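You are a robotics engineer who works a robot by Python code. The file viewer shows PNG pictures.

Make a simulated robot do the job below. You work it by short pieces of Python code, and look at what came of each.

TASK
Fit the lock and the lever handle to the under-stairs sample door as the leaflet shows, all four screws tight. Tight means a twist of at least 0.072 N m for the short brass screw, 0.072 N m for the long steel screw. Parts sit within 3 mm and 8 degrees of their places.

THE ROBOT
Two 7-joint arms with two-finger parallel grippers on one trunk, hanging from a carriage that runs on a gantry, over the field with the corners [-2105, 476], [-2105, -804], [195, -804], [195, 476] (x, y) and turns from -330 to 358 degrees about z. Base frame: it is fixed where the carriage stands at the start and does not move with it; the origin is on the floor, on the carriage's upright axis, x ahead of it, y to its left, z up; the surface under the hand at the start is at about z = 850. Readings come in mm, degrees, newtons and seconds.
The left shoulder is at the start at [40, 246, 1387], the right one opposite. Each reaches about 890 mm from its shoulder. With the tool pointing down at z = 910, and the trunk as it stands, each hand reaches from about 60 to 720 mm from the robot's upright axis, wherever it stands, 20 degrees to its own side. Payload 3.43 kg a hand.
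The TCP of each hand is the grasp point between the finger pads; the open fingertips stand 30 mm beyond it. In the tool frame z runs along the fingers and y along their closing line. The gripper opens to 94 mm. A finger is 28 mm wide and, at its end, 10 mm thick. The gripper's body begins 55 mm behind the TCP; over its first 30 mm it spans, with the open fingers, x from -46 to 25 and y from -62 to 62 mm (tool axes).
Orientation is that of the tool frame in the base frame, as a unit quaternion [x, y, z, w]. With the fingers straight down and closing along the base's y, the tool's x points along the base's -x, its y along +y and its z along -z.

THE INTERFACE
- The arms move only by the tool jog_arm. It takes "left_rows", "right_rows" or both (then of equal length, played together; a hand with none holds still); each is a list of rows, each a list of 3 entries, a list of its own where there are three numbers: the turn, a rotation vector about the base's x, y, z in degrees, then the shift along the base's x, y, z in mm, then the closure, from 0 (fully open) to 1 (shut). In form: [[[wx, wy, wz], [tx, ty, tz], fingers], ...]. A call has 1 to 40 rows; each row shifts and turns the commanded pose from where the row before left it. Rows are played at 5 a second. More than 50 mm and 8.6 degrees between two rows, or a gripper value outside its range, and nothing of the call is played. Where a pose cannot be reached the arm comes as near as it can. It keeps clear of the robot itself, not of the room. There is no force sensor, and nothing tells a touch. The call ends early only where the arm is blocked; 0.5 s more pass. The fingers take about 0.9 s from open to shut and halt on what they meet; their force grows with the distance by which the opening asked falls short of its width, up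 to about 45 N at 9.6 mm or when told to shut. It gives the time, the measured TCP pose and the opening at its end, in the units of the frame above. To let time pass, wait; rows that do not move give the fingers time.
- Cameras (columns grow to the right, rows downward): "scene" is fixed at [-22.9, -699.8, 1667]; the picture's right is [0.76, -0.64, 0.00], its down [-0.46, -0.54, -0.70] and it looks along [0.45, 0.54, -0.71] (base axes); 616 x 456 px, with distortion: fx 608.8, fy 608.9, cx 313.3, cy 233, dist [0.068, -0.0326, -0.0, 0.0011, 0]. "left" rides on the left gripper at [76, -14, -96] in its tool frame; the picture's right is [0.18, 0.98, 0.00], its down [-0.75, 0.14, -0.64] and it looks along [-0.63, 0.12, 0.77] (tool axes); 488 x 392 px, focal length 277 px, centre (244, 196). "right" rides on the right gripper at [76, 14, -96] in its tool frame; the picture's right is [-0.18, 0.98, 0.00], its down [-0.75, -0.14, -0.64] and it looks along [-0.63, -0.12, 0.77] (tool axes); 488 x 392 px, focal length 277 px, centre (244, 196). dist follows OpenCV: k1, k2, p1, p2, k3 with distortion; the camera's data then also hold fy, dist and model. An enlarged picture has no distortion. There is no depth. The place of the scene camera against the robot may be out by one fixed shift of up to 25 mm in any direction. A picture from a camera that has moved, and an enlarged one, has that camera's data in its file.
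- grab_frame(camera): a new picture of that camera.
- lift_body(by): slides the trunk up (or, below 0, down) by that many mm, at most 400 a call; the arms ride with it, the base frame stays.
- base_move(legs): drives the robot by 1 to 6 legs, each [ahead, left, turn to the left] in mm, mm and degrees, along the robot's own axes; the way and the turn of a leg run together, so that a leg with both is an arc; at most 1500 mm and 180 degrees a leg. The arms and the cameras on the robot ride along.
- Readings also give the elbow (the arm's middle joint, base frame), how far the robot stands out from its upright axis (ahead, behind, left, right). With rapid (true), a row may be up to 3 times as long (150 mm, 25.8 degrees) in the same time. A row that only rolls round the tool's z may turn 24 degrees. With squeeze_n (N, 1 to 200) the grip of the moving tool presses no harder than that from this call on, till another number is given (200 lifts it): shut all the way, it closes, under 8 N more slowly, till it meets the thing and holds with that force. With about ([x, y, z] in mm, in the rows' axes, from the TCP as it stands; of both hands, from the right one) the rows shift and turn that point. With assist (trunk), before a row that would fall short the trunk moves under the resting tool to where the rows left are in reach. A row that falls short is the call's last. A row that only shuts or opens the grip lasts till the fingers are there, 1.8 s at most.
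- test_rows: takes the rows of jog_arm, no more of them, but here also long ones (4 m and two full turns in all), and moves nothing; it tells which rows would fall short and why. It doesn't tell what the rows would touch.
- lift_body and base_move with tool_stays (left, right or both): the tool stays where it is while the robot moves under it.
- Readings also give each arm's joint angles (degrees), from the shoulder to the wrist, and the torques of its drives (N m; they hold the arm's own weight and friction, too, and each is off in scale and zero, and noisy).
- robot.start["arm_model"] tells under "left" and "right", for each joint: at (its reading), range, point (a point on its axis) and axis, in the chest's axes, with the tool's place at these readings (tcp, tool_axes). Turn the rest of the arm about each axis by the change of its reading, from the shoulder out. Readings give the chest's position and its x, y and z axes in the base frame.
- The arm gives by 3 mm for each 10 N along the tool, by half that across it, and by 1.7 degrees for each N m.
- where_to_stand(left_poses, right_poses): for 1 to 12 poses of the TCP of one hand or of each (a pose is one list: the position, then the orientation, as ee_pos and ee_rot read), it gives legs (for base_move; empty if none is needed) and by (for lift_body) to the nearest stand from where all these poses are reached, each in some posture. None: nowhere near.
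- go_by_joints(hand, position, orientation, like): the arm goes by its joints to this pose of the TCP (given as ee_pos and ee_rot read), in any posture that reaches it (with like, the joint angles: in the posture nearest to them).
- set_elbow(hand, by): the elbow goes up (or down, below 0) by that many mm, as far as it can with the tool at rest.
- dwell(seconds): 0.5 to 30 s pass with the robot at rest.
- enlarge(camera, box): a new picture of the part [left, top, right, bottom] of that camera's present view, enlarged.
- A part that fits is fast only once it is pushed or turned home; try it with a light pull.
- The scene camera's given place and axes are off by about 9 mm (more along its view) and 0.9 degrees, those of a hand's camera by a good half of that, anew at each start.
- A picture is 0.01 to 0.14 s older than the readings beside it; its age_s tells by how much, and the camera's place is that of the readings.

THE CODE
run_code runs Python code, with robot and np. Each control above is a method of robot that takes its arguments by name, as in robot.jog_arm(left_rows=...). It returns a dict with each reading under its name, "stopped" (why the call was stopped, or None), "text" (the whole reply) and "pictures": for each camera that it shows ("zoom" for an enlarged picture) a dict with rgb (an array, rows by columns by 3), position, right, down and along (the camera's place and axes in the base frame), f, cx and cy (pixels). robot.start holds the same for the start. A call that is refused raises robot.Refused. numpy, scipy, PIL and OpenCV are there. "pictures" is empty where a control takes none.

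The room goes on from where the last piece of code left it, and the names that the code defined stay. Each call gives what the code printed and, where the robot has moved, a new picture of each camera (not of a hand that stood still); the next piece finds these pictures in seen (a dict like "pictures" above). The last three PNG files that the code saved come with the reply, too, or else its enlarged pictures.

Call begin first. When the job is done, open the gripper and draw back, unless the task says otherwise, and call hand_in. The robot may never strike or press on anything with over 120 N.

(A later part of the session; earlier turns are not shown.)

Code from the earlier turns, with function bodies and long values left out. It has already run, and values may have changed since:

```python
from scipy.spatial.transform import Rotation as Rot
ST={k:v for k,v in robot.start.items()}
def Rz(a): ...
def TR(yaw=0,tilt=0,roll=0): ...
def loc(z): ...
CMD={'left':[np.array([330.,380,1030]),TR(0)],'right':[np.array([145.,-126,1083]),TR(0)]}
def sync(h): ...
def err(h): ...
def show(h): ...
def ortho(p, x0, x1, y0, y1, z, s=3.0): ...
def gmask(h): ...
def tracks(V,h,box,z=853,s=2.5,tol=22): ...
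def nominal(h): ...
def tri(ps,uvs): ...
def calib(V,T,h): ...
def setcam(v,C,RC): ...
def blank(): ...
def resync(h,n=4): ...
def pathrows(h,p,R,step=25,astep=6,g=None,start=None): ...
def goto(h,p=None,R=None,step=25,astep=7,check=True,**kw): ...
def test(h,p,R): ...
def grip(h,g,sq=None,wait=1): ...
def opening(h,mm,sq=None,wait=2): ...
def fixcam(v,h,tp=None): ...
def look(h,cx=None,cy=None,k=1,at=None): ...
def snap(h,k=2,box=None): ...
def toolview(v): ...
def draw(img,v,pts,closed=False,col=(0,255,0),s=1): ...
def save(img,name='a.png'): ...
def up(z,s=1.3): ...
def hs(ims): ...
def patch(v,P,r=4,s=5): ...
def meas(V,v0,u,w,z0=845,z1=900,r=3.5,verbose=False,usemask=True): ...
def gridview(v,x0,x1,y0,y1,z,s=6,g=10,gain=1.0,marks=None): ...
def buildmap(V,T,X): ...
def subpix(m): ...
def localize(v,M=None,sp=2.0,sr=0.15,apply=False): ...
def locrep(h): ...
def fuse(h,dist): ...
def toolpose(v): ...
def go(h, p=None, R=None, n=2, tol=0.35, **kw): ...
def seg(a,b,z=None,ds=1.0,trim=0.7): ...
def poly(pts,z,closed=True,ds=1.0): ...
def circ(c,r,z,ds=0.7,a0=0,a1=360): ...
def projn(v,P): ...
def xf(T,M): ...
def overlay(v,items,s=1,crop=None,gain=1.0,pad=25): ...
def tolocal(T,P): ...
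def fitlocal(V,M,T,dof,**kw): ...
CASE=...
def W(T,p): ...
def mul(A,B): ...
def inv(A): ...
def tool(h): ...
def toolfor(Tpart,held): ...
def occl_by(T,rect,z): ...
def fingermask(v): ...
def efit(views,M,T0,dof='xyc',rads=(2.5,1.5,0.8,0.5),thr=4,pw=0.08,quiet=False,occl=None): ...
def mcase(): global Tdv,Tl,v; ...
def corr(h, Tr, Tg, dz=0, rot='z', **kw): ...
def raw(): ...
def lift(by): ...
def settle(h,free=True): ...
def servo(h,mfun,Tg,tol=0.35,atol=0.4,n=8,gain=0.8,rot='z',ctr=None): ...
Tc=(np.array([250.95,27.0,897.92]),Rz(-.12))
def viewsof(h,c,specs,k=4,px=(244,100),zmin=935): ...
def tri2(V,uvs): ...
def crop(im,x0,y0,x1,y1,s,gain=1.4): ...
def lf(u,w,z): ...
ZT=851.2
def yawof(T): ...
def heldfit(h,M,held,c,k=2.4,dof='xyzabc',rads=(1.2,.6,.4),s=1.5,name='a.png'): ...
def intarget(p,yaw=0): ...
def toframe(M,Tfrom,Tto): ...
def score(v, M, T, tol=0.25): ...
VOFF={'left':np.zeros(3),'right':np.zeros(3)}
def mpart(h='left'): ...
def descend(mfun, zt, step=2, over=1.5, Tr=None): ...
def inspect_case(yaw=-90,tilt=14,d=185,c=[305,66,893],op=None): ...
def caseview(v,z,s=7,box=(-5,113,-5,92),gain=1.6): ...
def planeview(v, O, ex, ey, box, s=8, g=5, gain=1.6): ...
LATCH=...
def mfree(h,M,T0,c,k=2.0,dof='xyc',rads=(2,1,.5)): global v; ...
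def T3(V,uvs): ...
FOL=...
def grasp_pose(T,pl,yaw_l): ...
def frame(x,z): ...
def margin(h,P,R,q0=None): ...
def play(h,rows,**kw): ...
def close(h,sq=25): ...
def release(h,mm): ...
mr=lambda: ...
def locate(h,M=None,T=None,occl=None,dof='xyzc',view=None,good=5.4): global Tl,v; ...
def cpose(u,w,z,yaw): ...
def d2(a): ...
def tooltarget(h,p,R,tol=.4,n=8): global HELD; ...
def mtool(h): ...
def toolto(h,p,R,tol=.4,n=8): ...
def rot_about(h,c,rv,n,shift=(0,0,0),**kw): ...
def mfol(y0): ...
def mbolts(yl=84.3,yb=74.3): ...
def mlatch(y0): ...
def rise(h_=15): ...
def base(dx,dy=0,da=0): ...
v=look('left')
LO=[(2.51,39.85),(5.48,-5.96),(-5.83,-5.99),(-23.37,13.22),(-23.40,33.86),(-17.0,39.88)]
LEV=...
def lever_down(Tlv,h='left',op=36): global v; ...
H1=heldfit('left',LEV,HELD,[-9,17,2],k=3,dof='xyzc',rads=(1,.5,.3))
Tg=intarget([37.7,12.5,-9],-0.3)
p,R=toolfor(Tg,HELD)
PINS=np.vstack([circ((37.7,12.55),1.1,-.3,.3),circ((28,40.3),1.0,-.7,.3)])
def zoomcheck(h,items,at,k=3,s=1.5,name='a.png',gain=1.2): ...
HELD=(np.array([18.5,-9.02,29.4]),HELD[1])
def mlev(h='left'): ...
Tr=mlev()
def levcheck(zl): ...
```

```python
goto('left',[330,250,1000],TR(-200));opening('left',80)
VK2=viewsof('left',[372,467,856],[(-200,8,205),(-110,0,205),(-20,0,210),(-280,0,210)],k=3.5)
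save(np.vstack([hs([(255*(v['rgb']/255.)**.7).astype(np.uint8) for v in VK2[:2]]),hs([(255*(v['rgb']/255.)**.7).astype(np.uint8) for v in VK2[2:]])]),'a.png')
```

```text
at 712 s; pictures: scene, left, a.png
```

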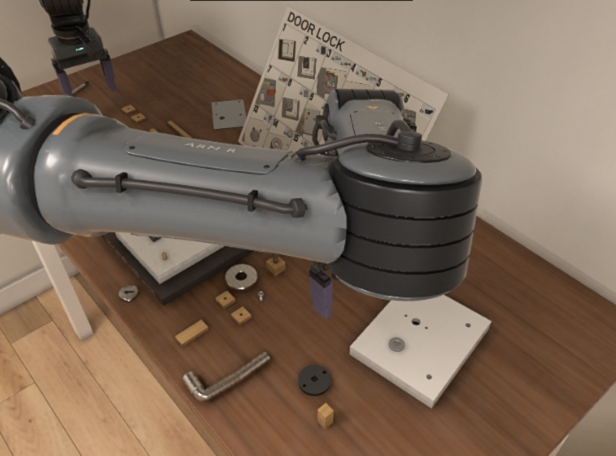

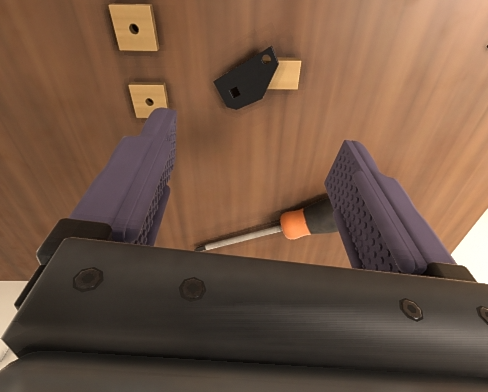

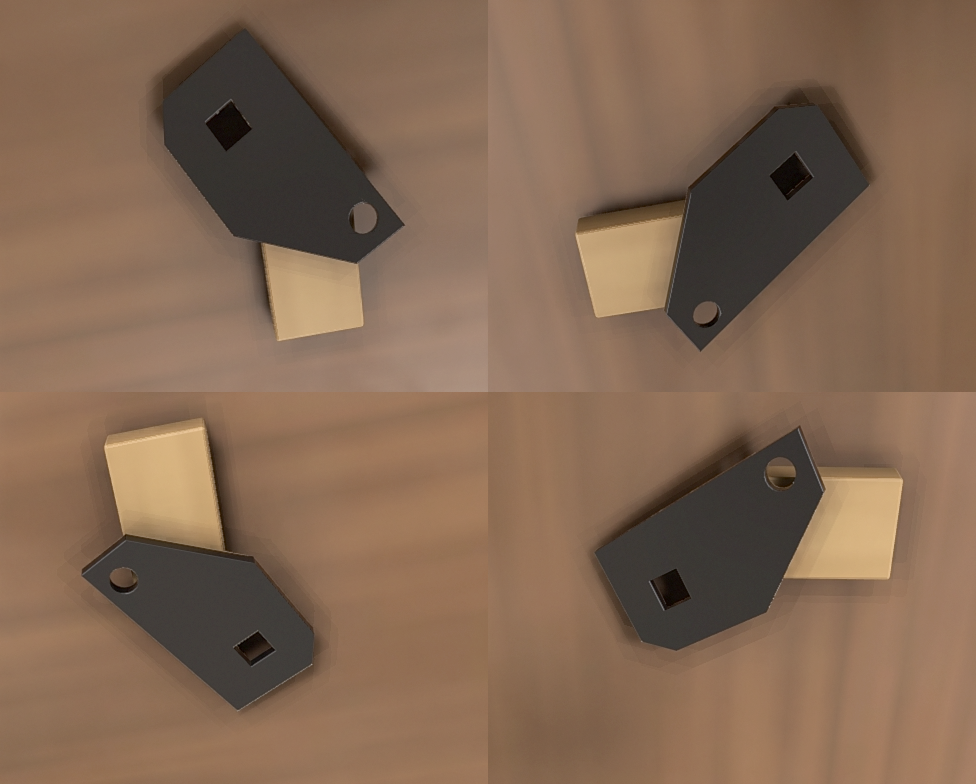

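```python
def T4(V,uvs):
    of=[(0,0),(488,0),(0,392),(488,392)];ii=[i for i,u in enumerate(uvs) if u is not None]
    return tri2([V[i] for i in ii],[(uvs[i][0]-of[i][0],uvs[i][1]-of[i][1]) for i in ii])
cs=[[(244,30),(869,183),(238,710),(595,553)],[(405,225),(701,350),(82,574),(799,428)],[(358,263),(666,311),(127,541),(824,493)],[(235,236),(690,189),(253,561),(767,612)],[(165,144),(778,108),(314,634),(678,650)],[(165,100),(820,107),(312,665),(641,640)]]
P=np.array([T4(VK2,c) for c in cs]);print(P)
def rigid(A,B):
    ca=A.mean(0);cb=B.mean(0);R,_=Rot.align_vectors(B-cb,A-ca);return (cb-R.apply(ca),R)
Tk=rigid(np.c_[np.array(LO)*1.0055,np.full(6,2)],P[:,:3]);Tk=efit(VK2,LEV,Tk,'xyzabc',rads=(1,.6,.4));print('normal',Tk[1].apply([0,0,1]))
print([W(Tk,[x,y,0]).round(1) for x,y in LO])
print('block',T4(VK2,[(278,340),(577,234),(205,427),(890,579)]),T4(VK2,[(363,325),(597,317),(105,445),(902,478)]))
save(gridview(VK2[0],335,415,440,505,857.3,8,5,1.5))
```

```text
[[399.55 462.3  851.23   1.2 ]
 [361.79 437.26 861.13   1.04]
 [356.57 447.41 862.57   1.38]
 [365.27 470.1  860.06   1.15]
 [383.3  480.32 855.42   1.22]
 [390.82 478.97 853.9    0.85]]
  fit [364.12 444.46 860.09] rot [-12.74   3.36 -61.4 ] n 670 / 1152 in0.2: 0.70
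normal [0.22 0.06 0.97]
[array([399.2, 461.3, 851.2]), array([361.7, 436.8, 861.1]), array([356.2, 446.7, 861.7]), array([364.2, 471.3, 858.5]), array([381.7, 481.2, 854. ]), array([389.9, 478.4, 852.3])]
block [341.59 464.5  857.35   0.92] [341.52 446.32 856.81   1.07]
at 712 s; pictures: a.png
```

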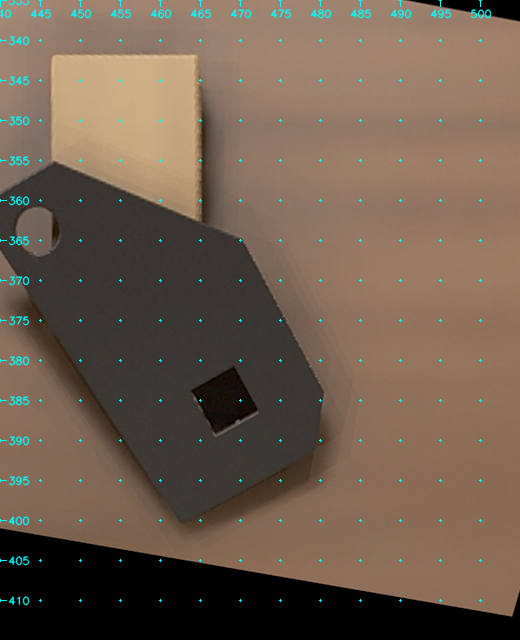

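```python
def align_z(R,nz):
    z=R.apply([0,0,1]);nz=np.array(nz,float)/np.linalg.norm(nz);return Rot.from_rotvec(np.cross(z,nz)/max(1e-9,np.linalg.norm(np.cross(z,nz)))*np.arccos(np.clip(z@nz,-1,1)))*R
Rk=align_z(Tk[1],[.205,.01,.98]);c0=W(Tk,[2.5,40,0]);c0[2]=ZT;Tk=(c0-Rk.apply([2.5,40,0]),Rk)
LG=(Rz(3.7).apply([-8.7,18.5,29.4]),TR(93.7))
p,R=mul(Tk,LG);up_=Rk.apply([0,0,1]);opening('left',35)
goto('left',p+up_*50,R);go('left',p+up_*9,R);settle('left');show('left')
Tv=mfree('left',LEV,Tk,[-9,17,2],k=3,rads=(2,1,.4));print(mul(inv(Tv),tool('left'))[0],LG[0]);save(overlay(v,[(LEV,Tv)],1.5,gain=1.4))
```

```text
left cmd [382.7  461.99 893.83] err [ 0.5  -0.19 -0.33  0.02 -0.19 -0.08] open 35.7 q [ 69  63 -98  84 -73  -2 143]
[-9.54 17.13 38.15] [-9.88 17.9  29.4 ]
at 729 s; pictures: scene, left, a.png
```

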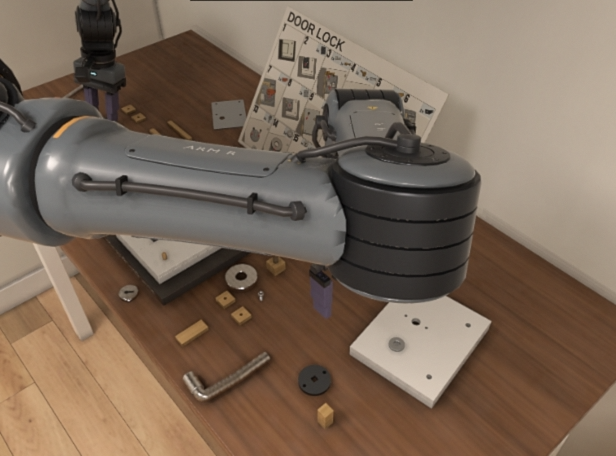

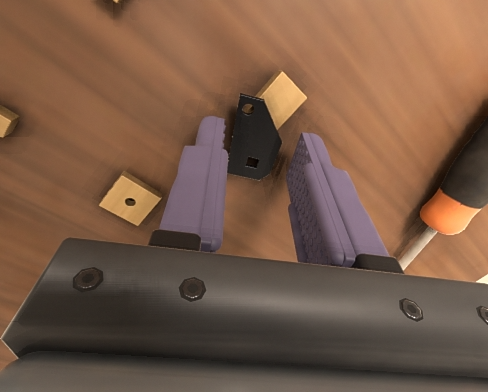

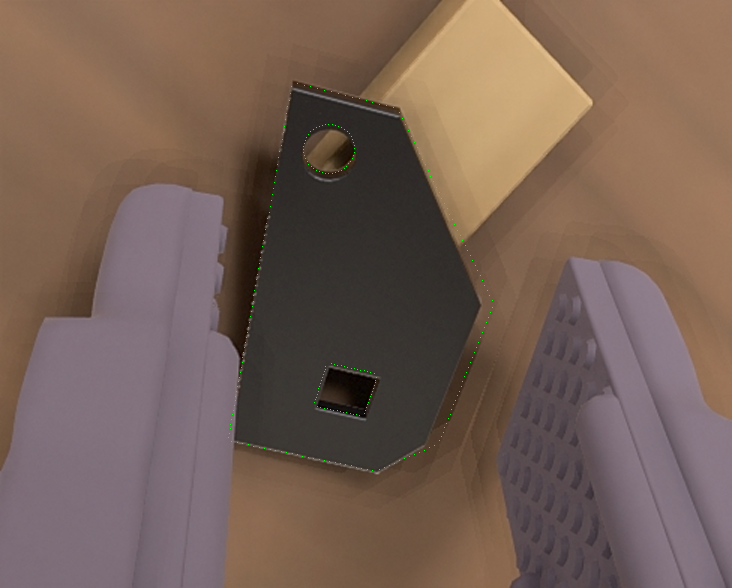

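```python
def levmodel(dx):
    lo=np.array(LO)*1.0055;lo[3:5,0]+=dx;lo[5,0]+=dx
    return np.vstack([poly(lo,2,ds=.7),circ((0,0),2.7,2,.35),poly(np.array([(-13.05,25.7),(-6.65,25.7),(-6.65,32.1),(-13.05,32.1)])*1.0055,2,ds=.4)])
LEVB=LEV.copy();LEV=levmodel(1.3)
Tv=efit(v,LEV,(W(Tv,[0,.6,0]),Tv[1]),'xyc',rads=(.6,.3));print(mul(inv(Tv),tool('left'))[0])
LG=(Rz(3.7).apply([-8.1,18.5,29.2]),TR(93.7))
p,R=mul(Tv,LG);go('left',p,R,step=4,n=1);settle('left');show('left')
close('left',20);a=look('left',k=3,at=W(Tv,[-9,17,2]))['rgb']
rise(12);settle('left')
HELD=heldfit('left',LEV,inv(LG),[-9,17,2],k=3,dof='xyzc',rads=(1.5,.8,.3))
```

```text
fit [365.01 445.38 858.69] rot [-10.67   5.14 -62.09] n 268 / 285 in0.2: 0.78
[-9.53 16.63 38.16]
left cmd [382.32 462.6  884.83] err [ 0.38  0.5   0.07  0.12 -0.24 -0.2 ] open 35.7 q [ 68  62 -99  82 -72  -2 142]
closed left 24.7
held [19.43 -7.83 29.92] [ -0.09  -0.18 -92.76] open 24.7
at 735 s; pictures: scene, right, left, a.png
```

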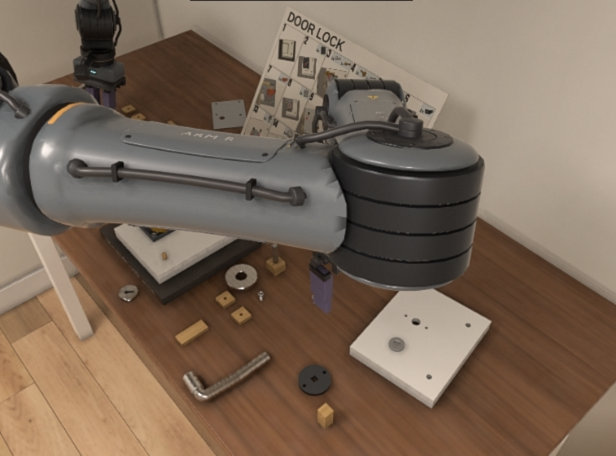

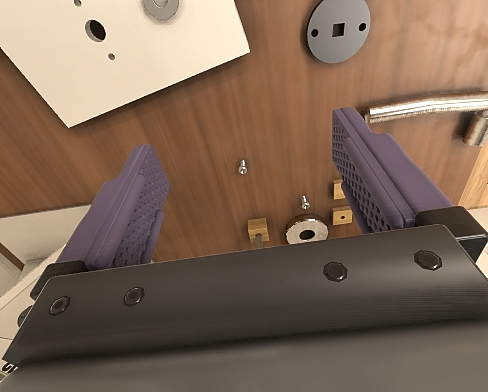

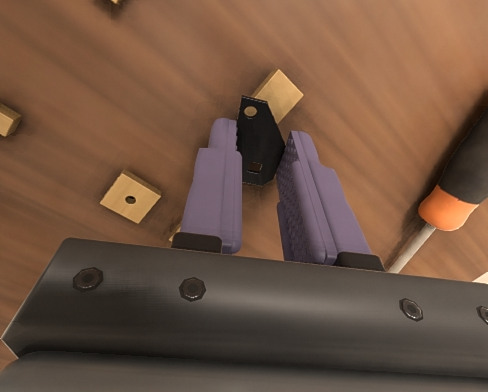

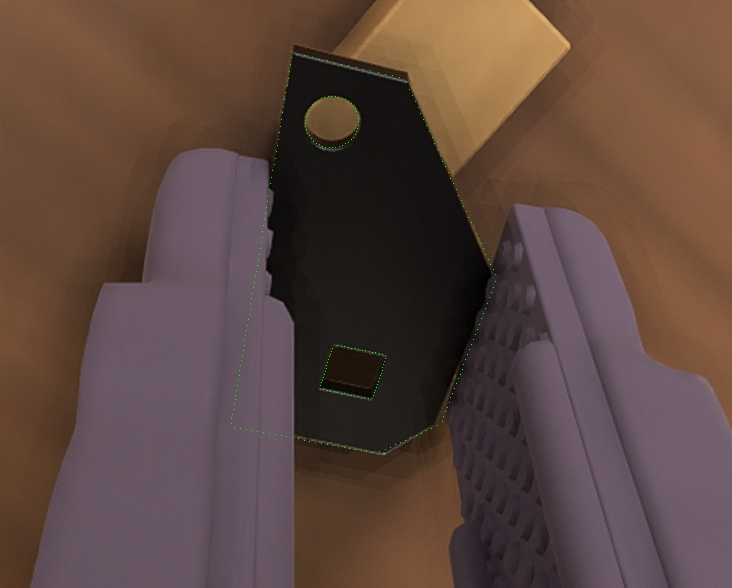

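```python
LEV=levmodel(2.0)
Tp=(np.array([285,440,ZT+14]),Rz(-62));p,R=toolfor(Tp,HELD)
goto('left',p,R,step=8,astep=3);go('left',p-[0,0,10],R,step=5);settle('left')
lift(-3.0);settle('left');show('left');lift(-1.0)
close('left',3);release('left',34);lift(3);lift(4)
Tlv=mfree('left',LEV,(np.array([285,440,ZT]),Rz(-62)),[-9,17,2],k=3,rads=(2,1,.4));print(Tlv[0],yawof(Tlv))
LG=(Rz(3.7).apply([-7.7,18.5,30.0]),TR(93.7))
def lever_down(Tlv,h='left',op=34,far=True):
    global v
    opening(h,op);p,R=mul(Tlv,LG)
    if far: goto(h,p+[0,0,50],R)
    go(h,p+[0,0,8],R);settle(h);Tv=Tlv
    for i in range(3):
        Tv=mfree(h,LEV,Tv,[-9,17,2],k=3,rads=(2,1,.4));d=mul(Tv,LG)[0]-CMD[h][0];print('off',d,'yaw',yawof(Tv))
        if np.abs(d[:2]).max()<.7: break
        goto(h,CMD[h][0]+[d[0],d[1],0],mul(Tv,LG)[1]);settle(h)
    def hz():
        nonlocal Tv
        Tv=mfree(h,LEV,Tv,[-9,17,2],k=3,dof='xyzc',rads=(1.5,.7,.3));return mul(inv(Tv),v['tool'])[0]
    z0=hz()[2];lift(-5);z0=hz()[2];lag=0
    for i in range(8):
        lift(-.8);L=hz();lag=max(0,lag+.8-(z0-L[2])-.1);z0=L[2];print('tool on lever',L,'cmd z %.1f'%CMD[h][0][2],'lag %.1f'%lag)
        if lag>1.0: break
    lift(0.7);print(hz());return Tv
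Tv=lever_down(Tlv,far=False);save(overlay(v,[(LEV,Tv)],1.5,gain=1.4))
```

```text
left cmd [297.95 457.17 882.19] err [ 0.35  0.83  0.21  0.12 -0.13 -0.09] open 24.7 q [  61   80 -101  107  -53  -16  143]
closed left 25.2
[285.6  440.26 851.2 ] -62.006728208755106
off [-0.71 -0.02 -7.88] yaw -62.02772311963015
off [ 0.14 -0.57 -7.92] yaw -62.066762657675504
tool on lever [-9.51 18.02 32.5 ] cmd z 883.3 lag 0.0
tool on lever [-9.54 18.2  31.34] cmd z 882.5 lag 0.0
tool on lever [-9.25 17.82 31.22] cmd z 881.7 lag 0.6
tool on lever [-9.43 17.85 30.08] cmd z 880.9 lag 0.1
tool on lever [-9.46 17.92 29.27] cmd z 880.1 lag 0.0
tool on lever [-9.46 17.92 29.26] cmd z 879.3 lag 0.7
tool on lever [-9.46 17.93 29.21] cmd z 878.5 lag 1.4
[-9.46 17.91 29.22]
at 752 s; pictures: scene, right, left, a.png
```

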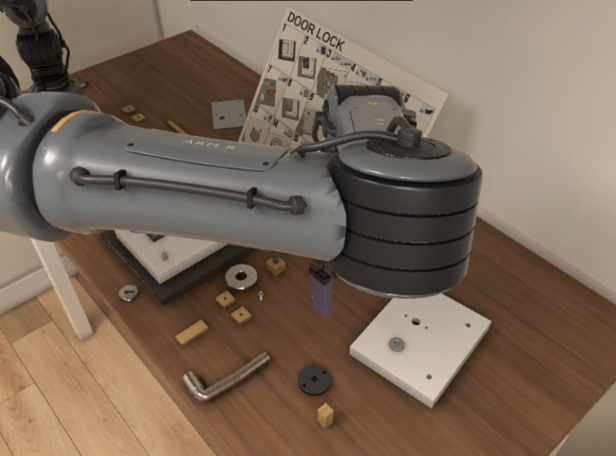

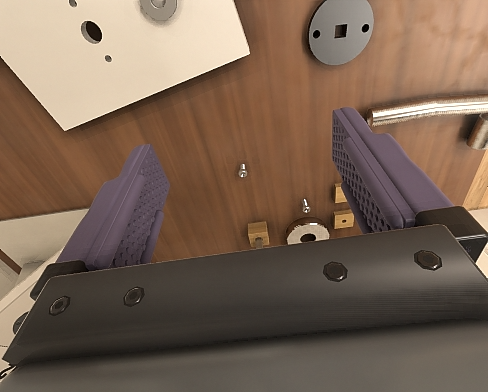

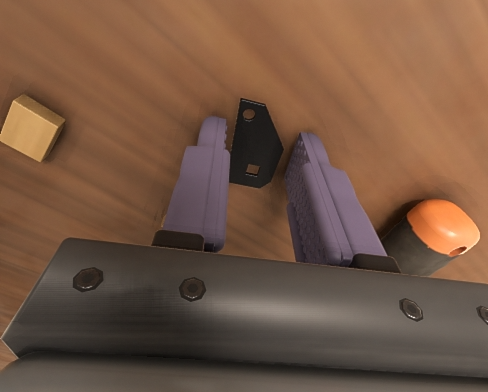

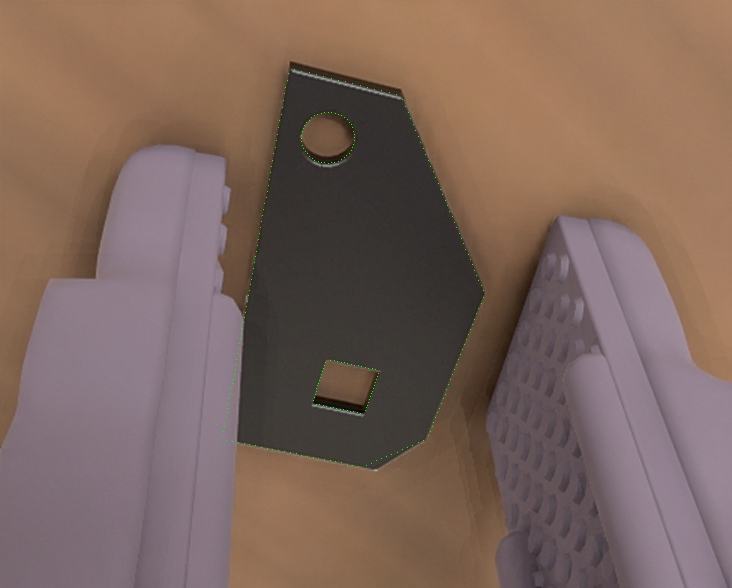

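```python
def silh(M,T,C,zb=0):
    M=M.copy();c=tolocal(T,C);n=np.stack([-M[:,4],M[:,3]],1);vis=((c[:2]-M[:,:2])*n).sum(1)>0;M[vis,2]=zb;return M
LEV0=levmodel(2.0);LEV=silh(LEV0,Tv,v['position'])
close('left',20)
T1=mfree('left',LEV,Tv,[-9,17,2],k=3,dof='xyzc',rads=(1.5,.7,.3));HELD=mul(inv(tool('left')),T1);print(HELD[0])
HELD[0][:]=HELD[0]+(29.25-HELD[0][2])*np.array([-.5,.1,1])
rise(12);settle('left')
HELD=heldfit('left',LEV,HELD,[-9,17,2],k=3,dof='xyc',rads=(1,.5,.3),name='b.png')
def lever_over(zl):
    global Tr,Tg
    Tg=intarget([37.7,12.4,zl],-0.3);p,R=toolfor(Tg,HELD)
    goto('left',CMD['left'][0]+[0,0,65],step=10);goto('left',p+[0,0,36-zl],R,step=14,astep=5);go('left',p+[0,0,7-zl],R,step=8);settle('left');show('left')
    VOFF['left']*=0
    Tr=servo('left',mlev,Tg,atol=.8,gain=.6,tol=.5)
    lift(-(tolocal(Tc,Tr[0])[2]-1.5));Tr=servo('left',mlev,Tg,atol=.8,gain=.5,tol=.35,n=12)
    zoomcheck('left',[(PINS,Tc),(LEV,Tr)],W(Tr,[-9,15,2]),gain=1.6)
lever_over(-7)
```

```text
closed left 24.7
[18.36 -7.94 29.37]
held [18.39 -7.98 29.25] [  0.09  -0.02 -93.16] open 24.7
left cmd [279.53  56.82 934.28] err [-0.43 -0.92  0.32  0.09 -0.16 -0.03] open 24.7 q [  81   15 -116  117  -68  -21  -78]
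part in case [36.5  10.15  8.07] [ 0.   -0.03 -0.12] vis-cmd [-0.96 -1.74  0.94] sc 4.88
      shift in hand [ 0.12 -0.1 ] [ 0.05 -0.12] open 24.7
part in case [37.81 11.77  7.9 ] [ 0.05 -0.05 -0.11] vis-cmd [-0.52 -1.91  0.43] sc 4.91
      shift in hand [0.25 0.02] [-0.02 -0.08] open 24.7
part in case [38.42 12.58  7.78] [ 0.08 -0.06 -0.12] vis-cmd [-0.06 -1.81 -0.2 ] sc 4.92
      shift in hand [0.28 0.03] [-0.05 -0.09] open 24.7
part in case [36.98 12.47  7.71] [ 0.1  -0.07 -0.16] vis-cmd [-0.47 -2.05  0.13] sc 4.85
      shift in hand [0.27 0.02] [-0.04 -0.08] open 24.7
part in case [38.01 12.66  7.29] [ 0.1  -0.1  -0.11] vis-cmd [-0.29 -1.69 -0.57] sc 4.96
      shift in hand [0.29 0.02] [-0.05 -0.1 ] open 24.7
part in case [38.45 12.67  2.92] [ 0.1  -0.1  -0.16] vis-cmd [ 0.16 -1.67  0.85] sc 4.76
      shift in hand [0.22 0.05] [ 0.02 -0.02] open 24.7
part in case [37.13 12.49  1.8 ] [ 0.1  -0.12 -0.18] vis-cmd [-0.42 -1.78 -0.19] sc 4.82
      shift in hand [ 0.07 -0.16] [ 0.1  -0.15] open 24.7
part in case [37.24 12.49  1.88] [ 0.1  -0.12 -0.16] vis-cmd [-0.61 -1.75 -0.11] sc 4.84
      shift in hand [ 0.14 -0.1 ] [ 0.03 -0.14] open 24.7
part in case [37.27 12.52  1.87] [ 0.1  -0.12 -0.16] vis-cmd [-0.81 -1.67 -0.12] sc 4.76
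      shift in hand [ 0.15 -0.11] [ 0.06 -0.14] open 24.7
part in case [38.27 12.75  1.37] [ 0.1  -0.14 -0.13] vis-cmd [ 0.07 -1.43 -0.04] sc 4.81
      shift in hand [ 0.24 -0.06] [ 0.07 -0.12] open 24.7
part in case [37.58 11.99  1.29] [ 0.12 -0.13 -0.15] vis-cmd [-0.39 -1.94 -0.38] sc 4.82
      shift in hand [-0.02 -0.14] [ 0.02 -0.12] open 24.7
part in case [37.59 12.03  1.27] [ 0.12 -0.13 -0.14] vis-cmd [-0.45 -2.11 -0.4 ] sc 4.81
      shift in hand [ 0.27 -0.05] [ 0.06 -0.12] open 24.7
part in case [37.64 12.04  1.3 ] [ 0.12 -0.13 -0.13] vis-cmd [-0.46 -2.28 -0.37] sc 4.77
      shift in hand [ 0.31 -0.04] [ 0.06 -0.13] open 24.7
part in case [37.84 12.66  2.2 ] [ 0.08 -0.12 -0.16] vis-cmd [-0.3  -2.04  0.17] sc 4.84
      shift in hand [-0.04 -0.15] [ 0.05 -0.12] open 24.7
at 783 s; pictures: scene, right, left, b.png, a.png
```

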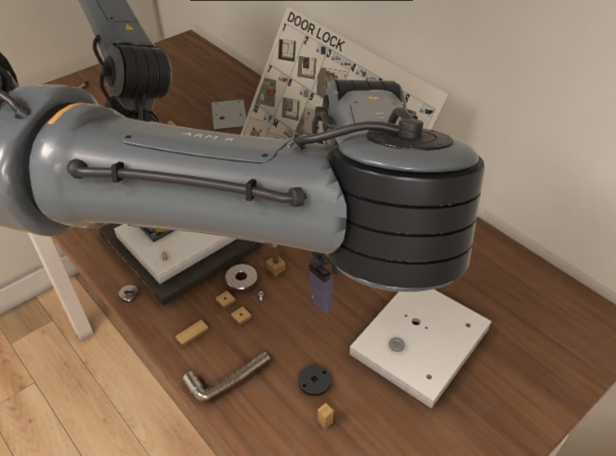

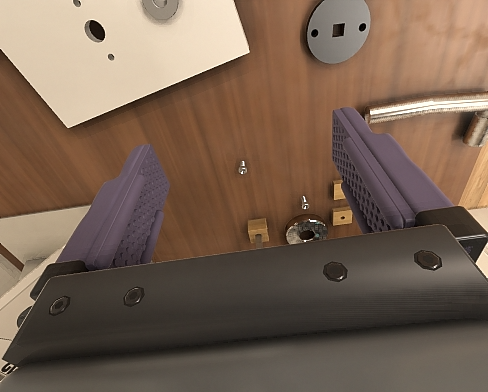

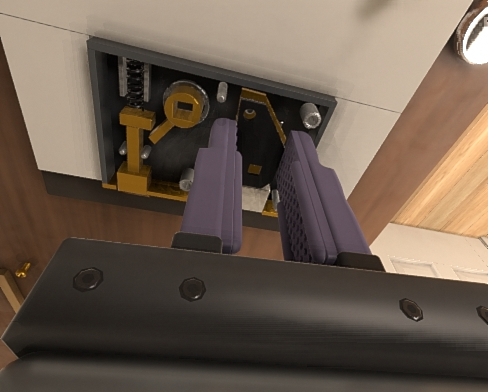

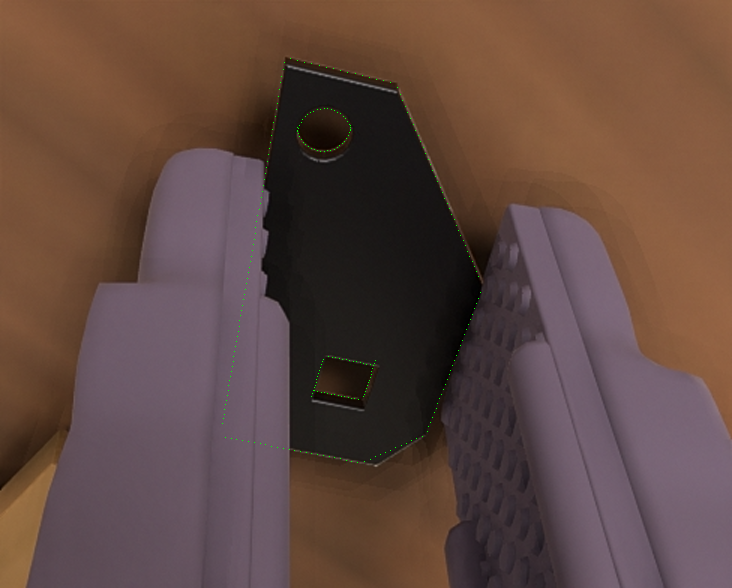

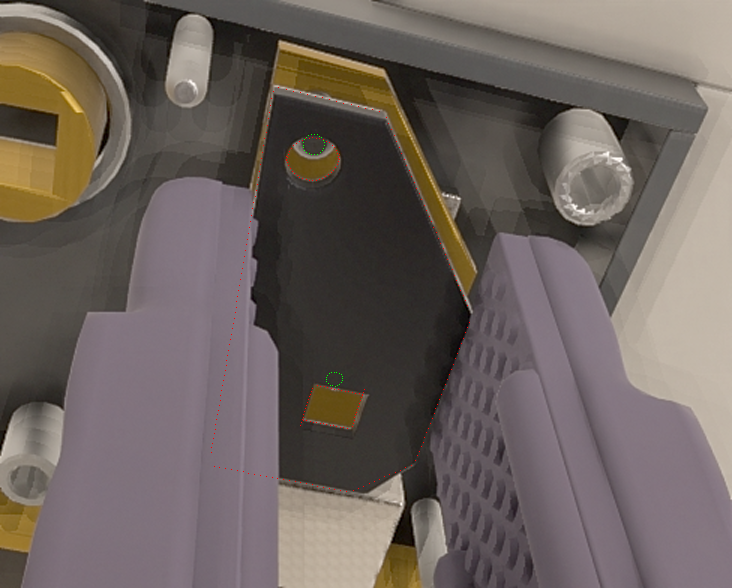

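```python
locate.__defaults__=(None,None,None,'xyzc',None,4.6)
def lever_in(zl,op):
    global Tr
    ok=True
    while tolocal(Tc,Tr[0])[2]>zl+1.2:
        z0=Tr[0][2];lift(-min(1.6,tolocal(Tc,Tr[0])[2]-zl-.6));Tr=mlev()
        T=efit(v,LEV,Tr,'xyc',rads=(1,.5,.3),quiet=True)
        if np.linalg.norm((T[0]-Tr[0])[:2])>.6 or z0-Tr[0][2]<0.1: ok=False;break
    zoomcheck('left',[(PINS,Tc),(LEV,Tr)],W(Tr,[-9,15,2]),gain=1.6,name='b.png')
    if ok:
        close('left',3);release('left',op);print(ST['left_opening']);rise(25);opening('left',60);locate('left');levcheck(zl)
lever_in(-6.8,29.5)
```

```text
part in case [37.76 12.64  0.55] [ 0.08 -0.12 -0.15] vis-cmd [-0.39 -2.06  0.12] sc 4.70
      shift in hand [ 0.12 -0.11] [ 0.05 -0.13] open 24.7
part in case [37.66 12.66 -0.73] [ 0.08 -0.12 -0.14] vis-cmd [-0.49 -2.04  0.44] sc 4.74
      shift in hand [-0.07 -0.09] [ 0.01 -0.07] open 24.7
part in case [37.95 12.58 -2.65] [ 0.08 -0.12 -0.13] vis-cmd [-0.2  -2.13  0.12] sc 4.68
      shift in hand [ 0.28 -0.06] [ 0.04 -0.14] open 24.7
part in case [37.46 12.6  -3.81] [ 0.08 -0.12 -0.16] vis-cmd [-0.68 -2.1   0.56] sc 4.61
      shift in hand [ 0.11 -0.1 ] [ 0.07 -0.11] open 24.7
part in case [37.81 12.6  -5.78] [ 0.08 -0.12 -0.14] vis-cmd [-0.34 -2.1   0.19] sc 4.63
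      shift in hand [ 0.23 -0.09] [ 0.06 -0.15] open 24.7
closed left 25.3
30.4
lever [37.94 12.67 -6.67] 0.30453477990218136
at 792 s; pictures: scene, right, left, b.png, a.png
```

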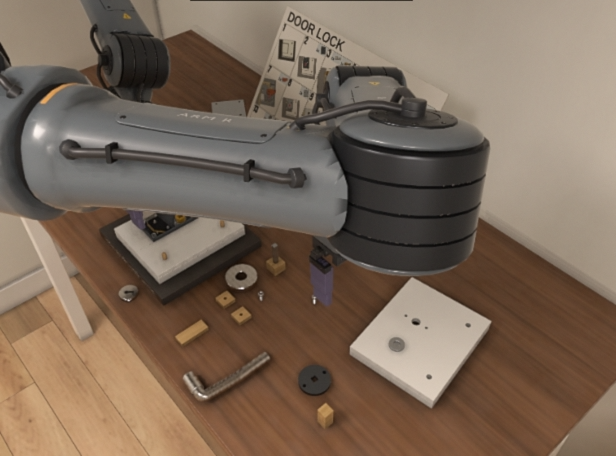

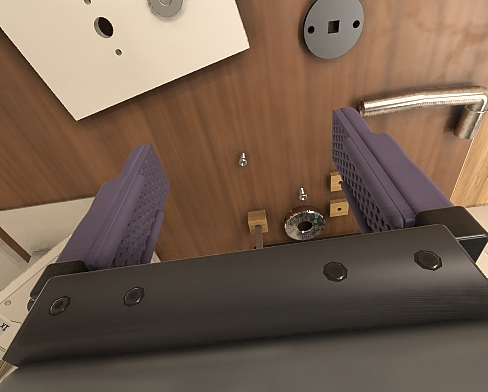

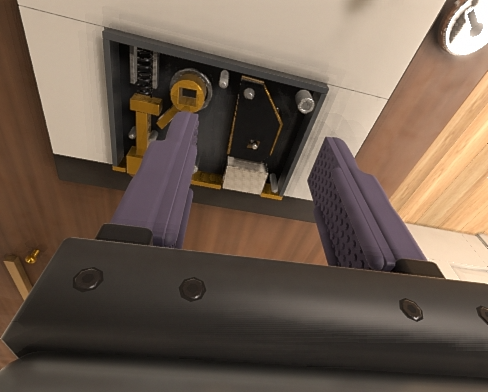

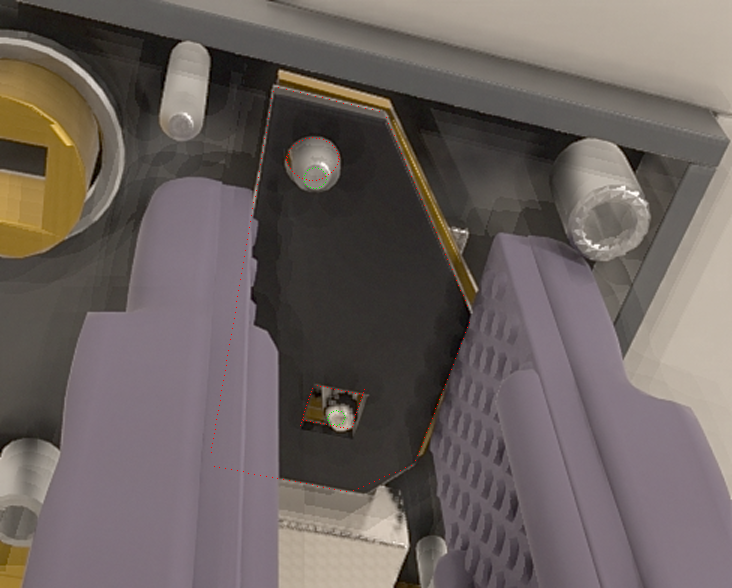

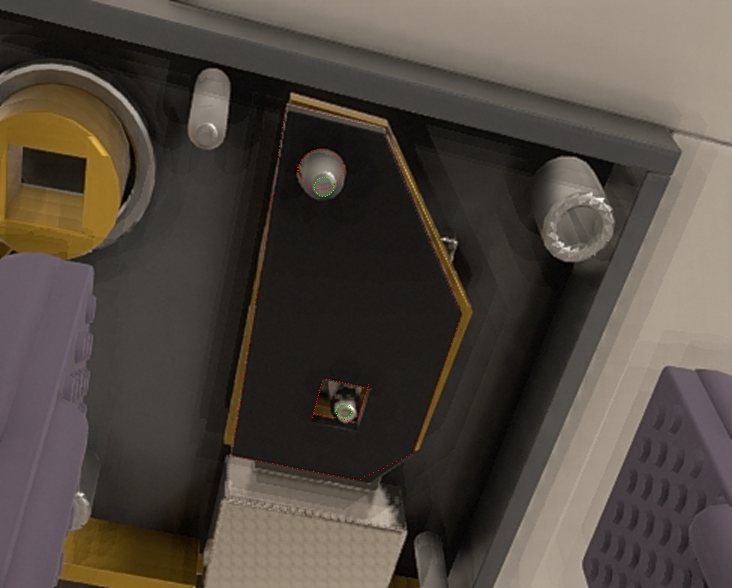

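```python
goto('left',[300,250,1030],TR(-200));lift(1345-ST['chest position'][2]);print(ST['chest position'])
goto('left',[260,400,990],TR(-180));opening('left',70)
VRd=viewsof('left',[195,440,853],[(-180,5,205)],k=3.5);save(hs([VRd[0]['rgb'],gridview(VRd[0],160,225,405,470,853.2,6,5,1.1)]))
```

```text
[-10.1, 0.6, 1342.6]
at 800 s; pictures: scene, right, left, a.png
```

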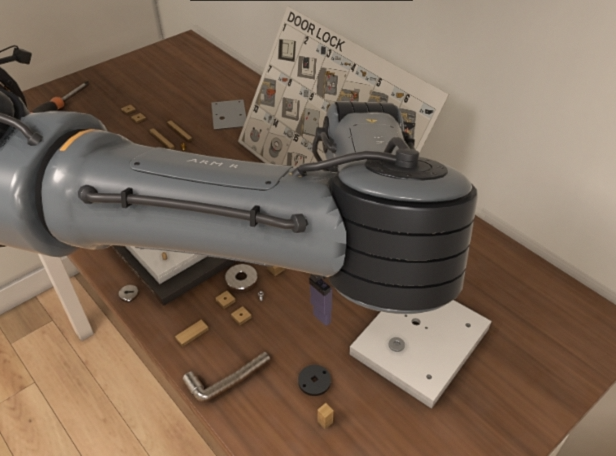

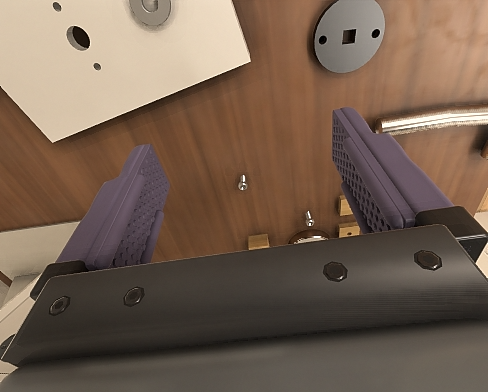

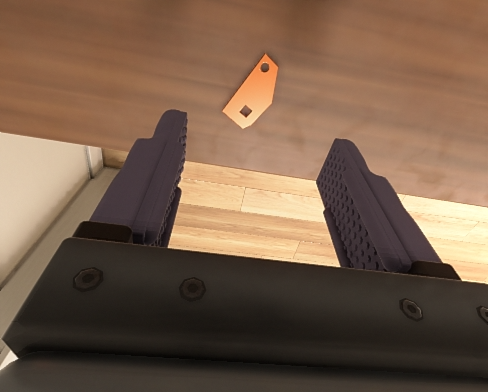

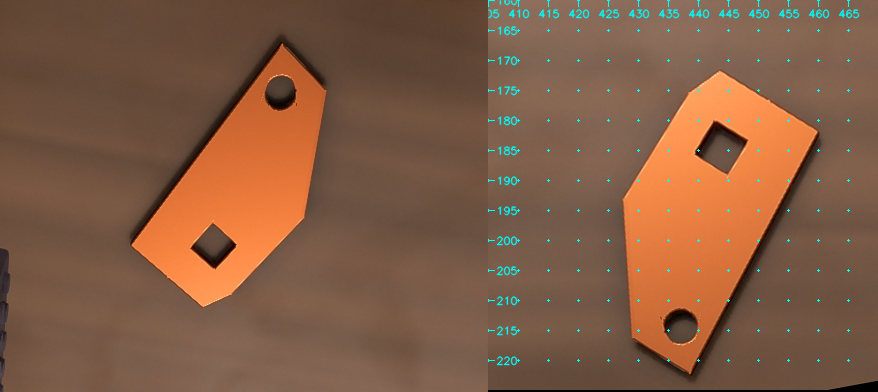

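```python
Hh=np.array([214.3,437.1]);Wd=np.array([184.6,443.7]);d=Wd-Hh;yaw=np.degrees(np.arctan2(d[1],d[0])-np.arctan2(29.06,-9.9))
Trd=(np.array([*Hh,ZT]),Rz(yaw));pts=[(181.7,460),(222.2,438.6),(216.2,429),(193.3,427.6),(175.3,438.5),(171.8,443.6)]
LOr=np.array([tolocal(Trd,[x,y,ZT])[:2] for x,y in pts]);print(yaw,LOr.T)
lo=np.array(LO)*1.0055;lo[3:5,0]=LOr[3:5,0].mean();lo[5,0]=LOr[5,0];lo[3,1]=LOr[3,1];lo[4,1]=LOr[4,1]
LEV=np.vstack([poly(lo,2,ds=.7),circ((0,0),2.7,2,.35),poly(np.array([(-13.05,25.7),(-6.65,25.7),(-6.65,32.1),(-13.05,32.1)])*1.0055,2,ds=.4)])
Trd=efit(VRd[0],LEV,Trd,'xyc',rads=(1,.5,.3))
LG=(Rz(3.7).apply([-8.7+(lo[3,0]+23.5)/2,18.5,30.0]),TR(93.7))
Tv=lever_down(Trd,op=32);save(overlay(v,[(LEV,Tv)],1.5));show('left')
```

```text
58.65852645439917 [[  2.6    5.39  -5.93 -19.04 -19.09 -16.55]
 [ 39.75  -5.97  -5.84  12.99  34.04  39.68]]
  fit [214.47 437.04 851.2 ] rot [ 0.    0.   58.48] n 278 / 279 in0.2: 0.83
off [ 0.1  -0.02 -8.34] yaw 58.69775932277982
tool on lever [-7.52 17.46 31.97] cmd z 883.7 lag 0.0
tool on lever [-7.46 17.5  32.01] cmd z 882.9 lag 0.7
tool on lever [-7.29 17.41 31.11] cmd z 882.1 lag 0.5
tool on lever [-7.28 17.16 30.13] cmd z 881.3 lag 0.3
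tool on lever [-7.28 17.24 29.13] cmd z 880.5 lag 0.0
tool on lever [-7.28 17.22 29.09] cmd z 879.7 lag 0.7
tool on lever [-7.27 17.21 29.09] cmd z 878.9 lag 1.4
[-7.27 17.2  29.08]
left cmd [194.52 439.92 879.64] err [ 0.88 -2.42  0.06 -0.02 -0.08  0.12] open 32.0 q [  88   95 -134  124  -50  -24  -98]
at 815 s; pictures: scene, right, left, a.png
```

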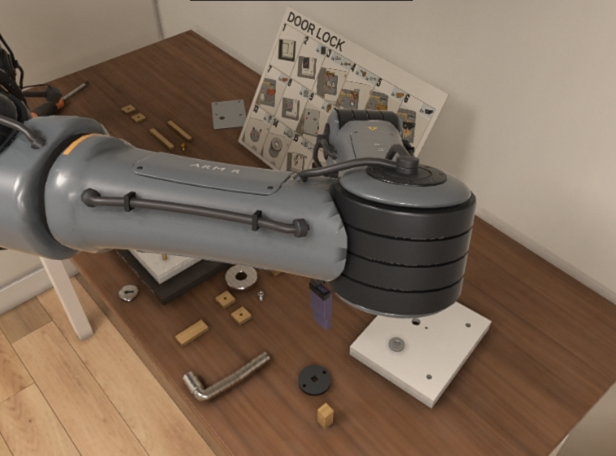

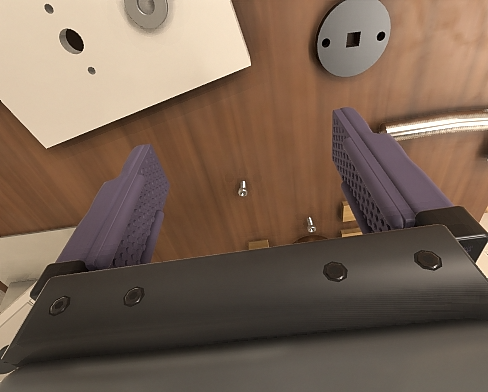

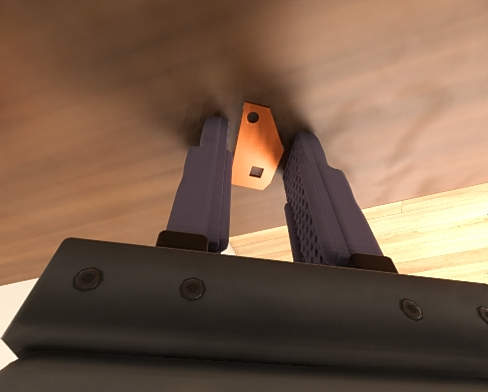

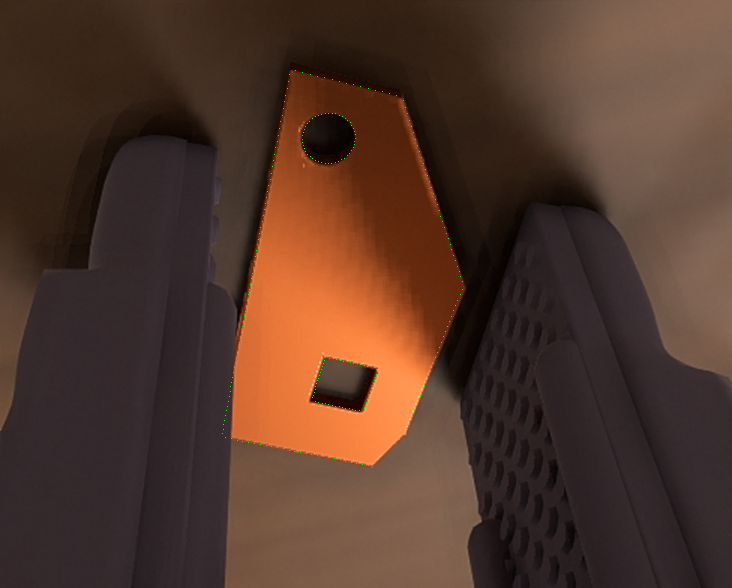

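```python
close('left',20)
T1=mfree('left',LEV,Tv,[-9,17,2],k=3,dof='xyzc',rads=(1.5,.7,.3));HELD=mul(inv(tool('left')),T1);print(HELD[0])
HELD[0][:]=HELD[0]+(29.25-HELD[0][2])*np.array([-.5,.1,1])
rise(12);settle('left')
HELD=heldfit('left',LEV,HELD,[-9,17,2],k=3,dof='xyc',rads=(1,.5,.3),name=None)
def mlev(h='left'):
    tp=locate(h);Tr=mul(tp,HELD);L=mul(inv(Tc),Tr);T=efit(v,LEV,Tr,'xyc',rads=(1,.5,.3),quiet=True)
    print(L[0],round(yawof(L),1),'in hand',(T[0]-Tr[0])[:2],'sc %.1f'%v['score']);return Tr
lever_over(-5)
```

```text
closed left 23.0
[17.16 -6.94 29.17]
held [17.09 -6.96 29.25] [  0.02   0.01 -92.69] open 23.0
left cmd [281.17  55.43 934.43] err [ 0.23 -1.23  0.47 -0.04 -0.18  0.  ] open 23.0 q [  83   15 -115  118  -69  -19  -77]
[37.81  9.74  6.95] -0.2 in hand [0.14 0.15] sc 4.8
[37.57 12.69  6.88] -0.2 in hand [0.07 0.1 ] sc 4.9
[37.86 12.7   2.5 ] -0.2 in hand [-0.04  0.06] sc 4.9
at 832 s; pictures: scene, right, left, a.png
```

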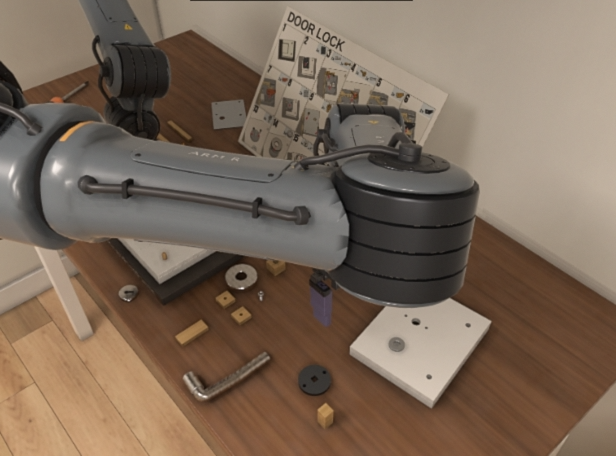

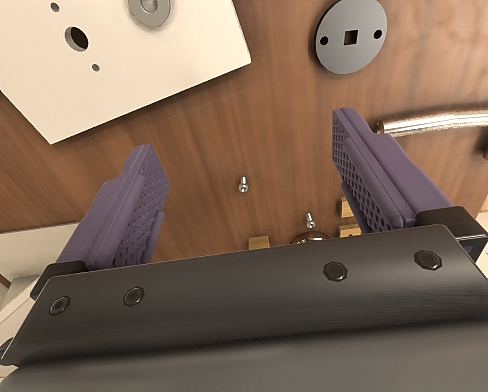

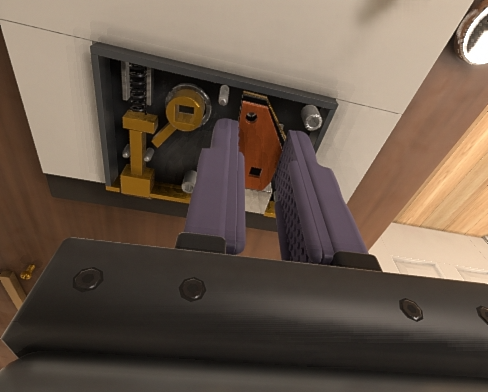

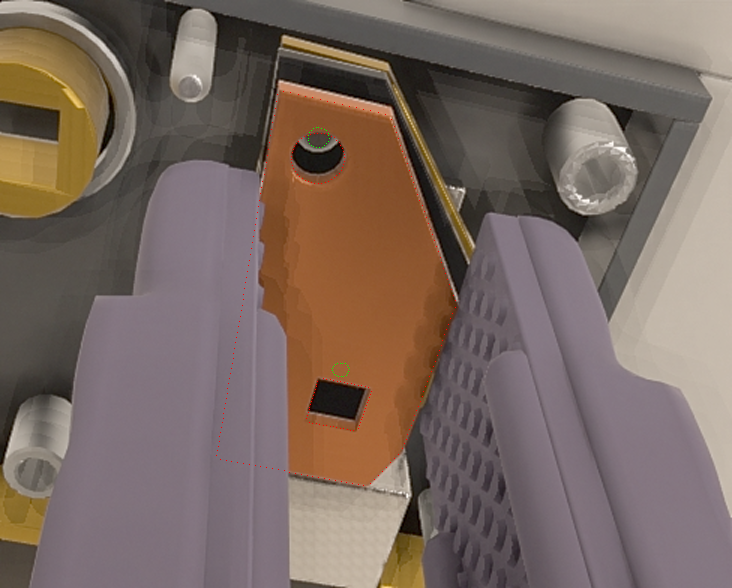

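```python
lever_in(-4.8,28)
v=inspect_case(yaw=-270,op=94,d=185)
Tf=mul(inv(Tc),efit(v,FOL,intarget([67.7,20.5,-11.05],0),'xyc',rads=(1.2,.6,.4),quiet=True));print('follower',Tf[0],yawof(Tf))
A=mul(inv(Tc),efit(v,LATCH,intarget([92,87.3,-11]),'xyc',rads=(2,1,.5),quiet=True));print('latch',A[0],yawof(A))
Tcase=efit(v,CASE,Tc,'xyc');save(caseview(v,-2,7),'c.png')
```

```text
[37.64 12.74  0.16] -0.2 in hand [-0.05 -0.01] sc 4.7
[37.47 12.54 -1.44] -0.2 in hand [0.04 0.05] sc 4.7
[37.38 12.55 -3.18] -0.2 in hand [0.04 0.05] sc 4.6
[37.41 12.55 -3.96] -0.2 in hand [0.06 0.08] sc 4.7
closed left 23.0
28.1
lever [37.72 11.29 -2.06] -0.7844033900366417
follower [ 68.18  20.34 -11.05] 2.06238227902251
latch [ 91.72  86.01 -11.  ] -0.14738438020909322
  fit [250.94  26.98 897.92] rot [ 0.    0.   -0.09] n 806 / 881 in0.2: 0.66
at 844 s; pictures: scene, right, left, b.png, a.png, c.png
```

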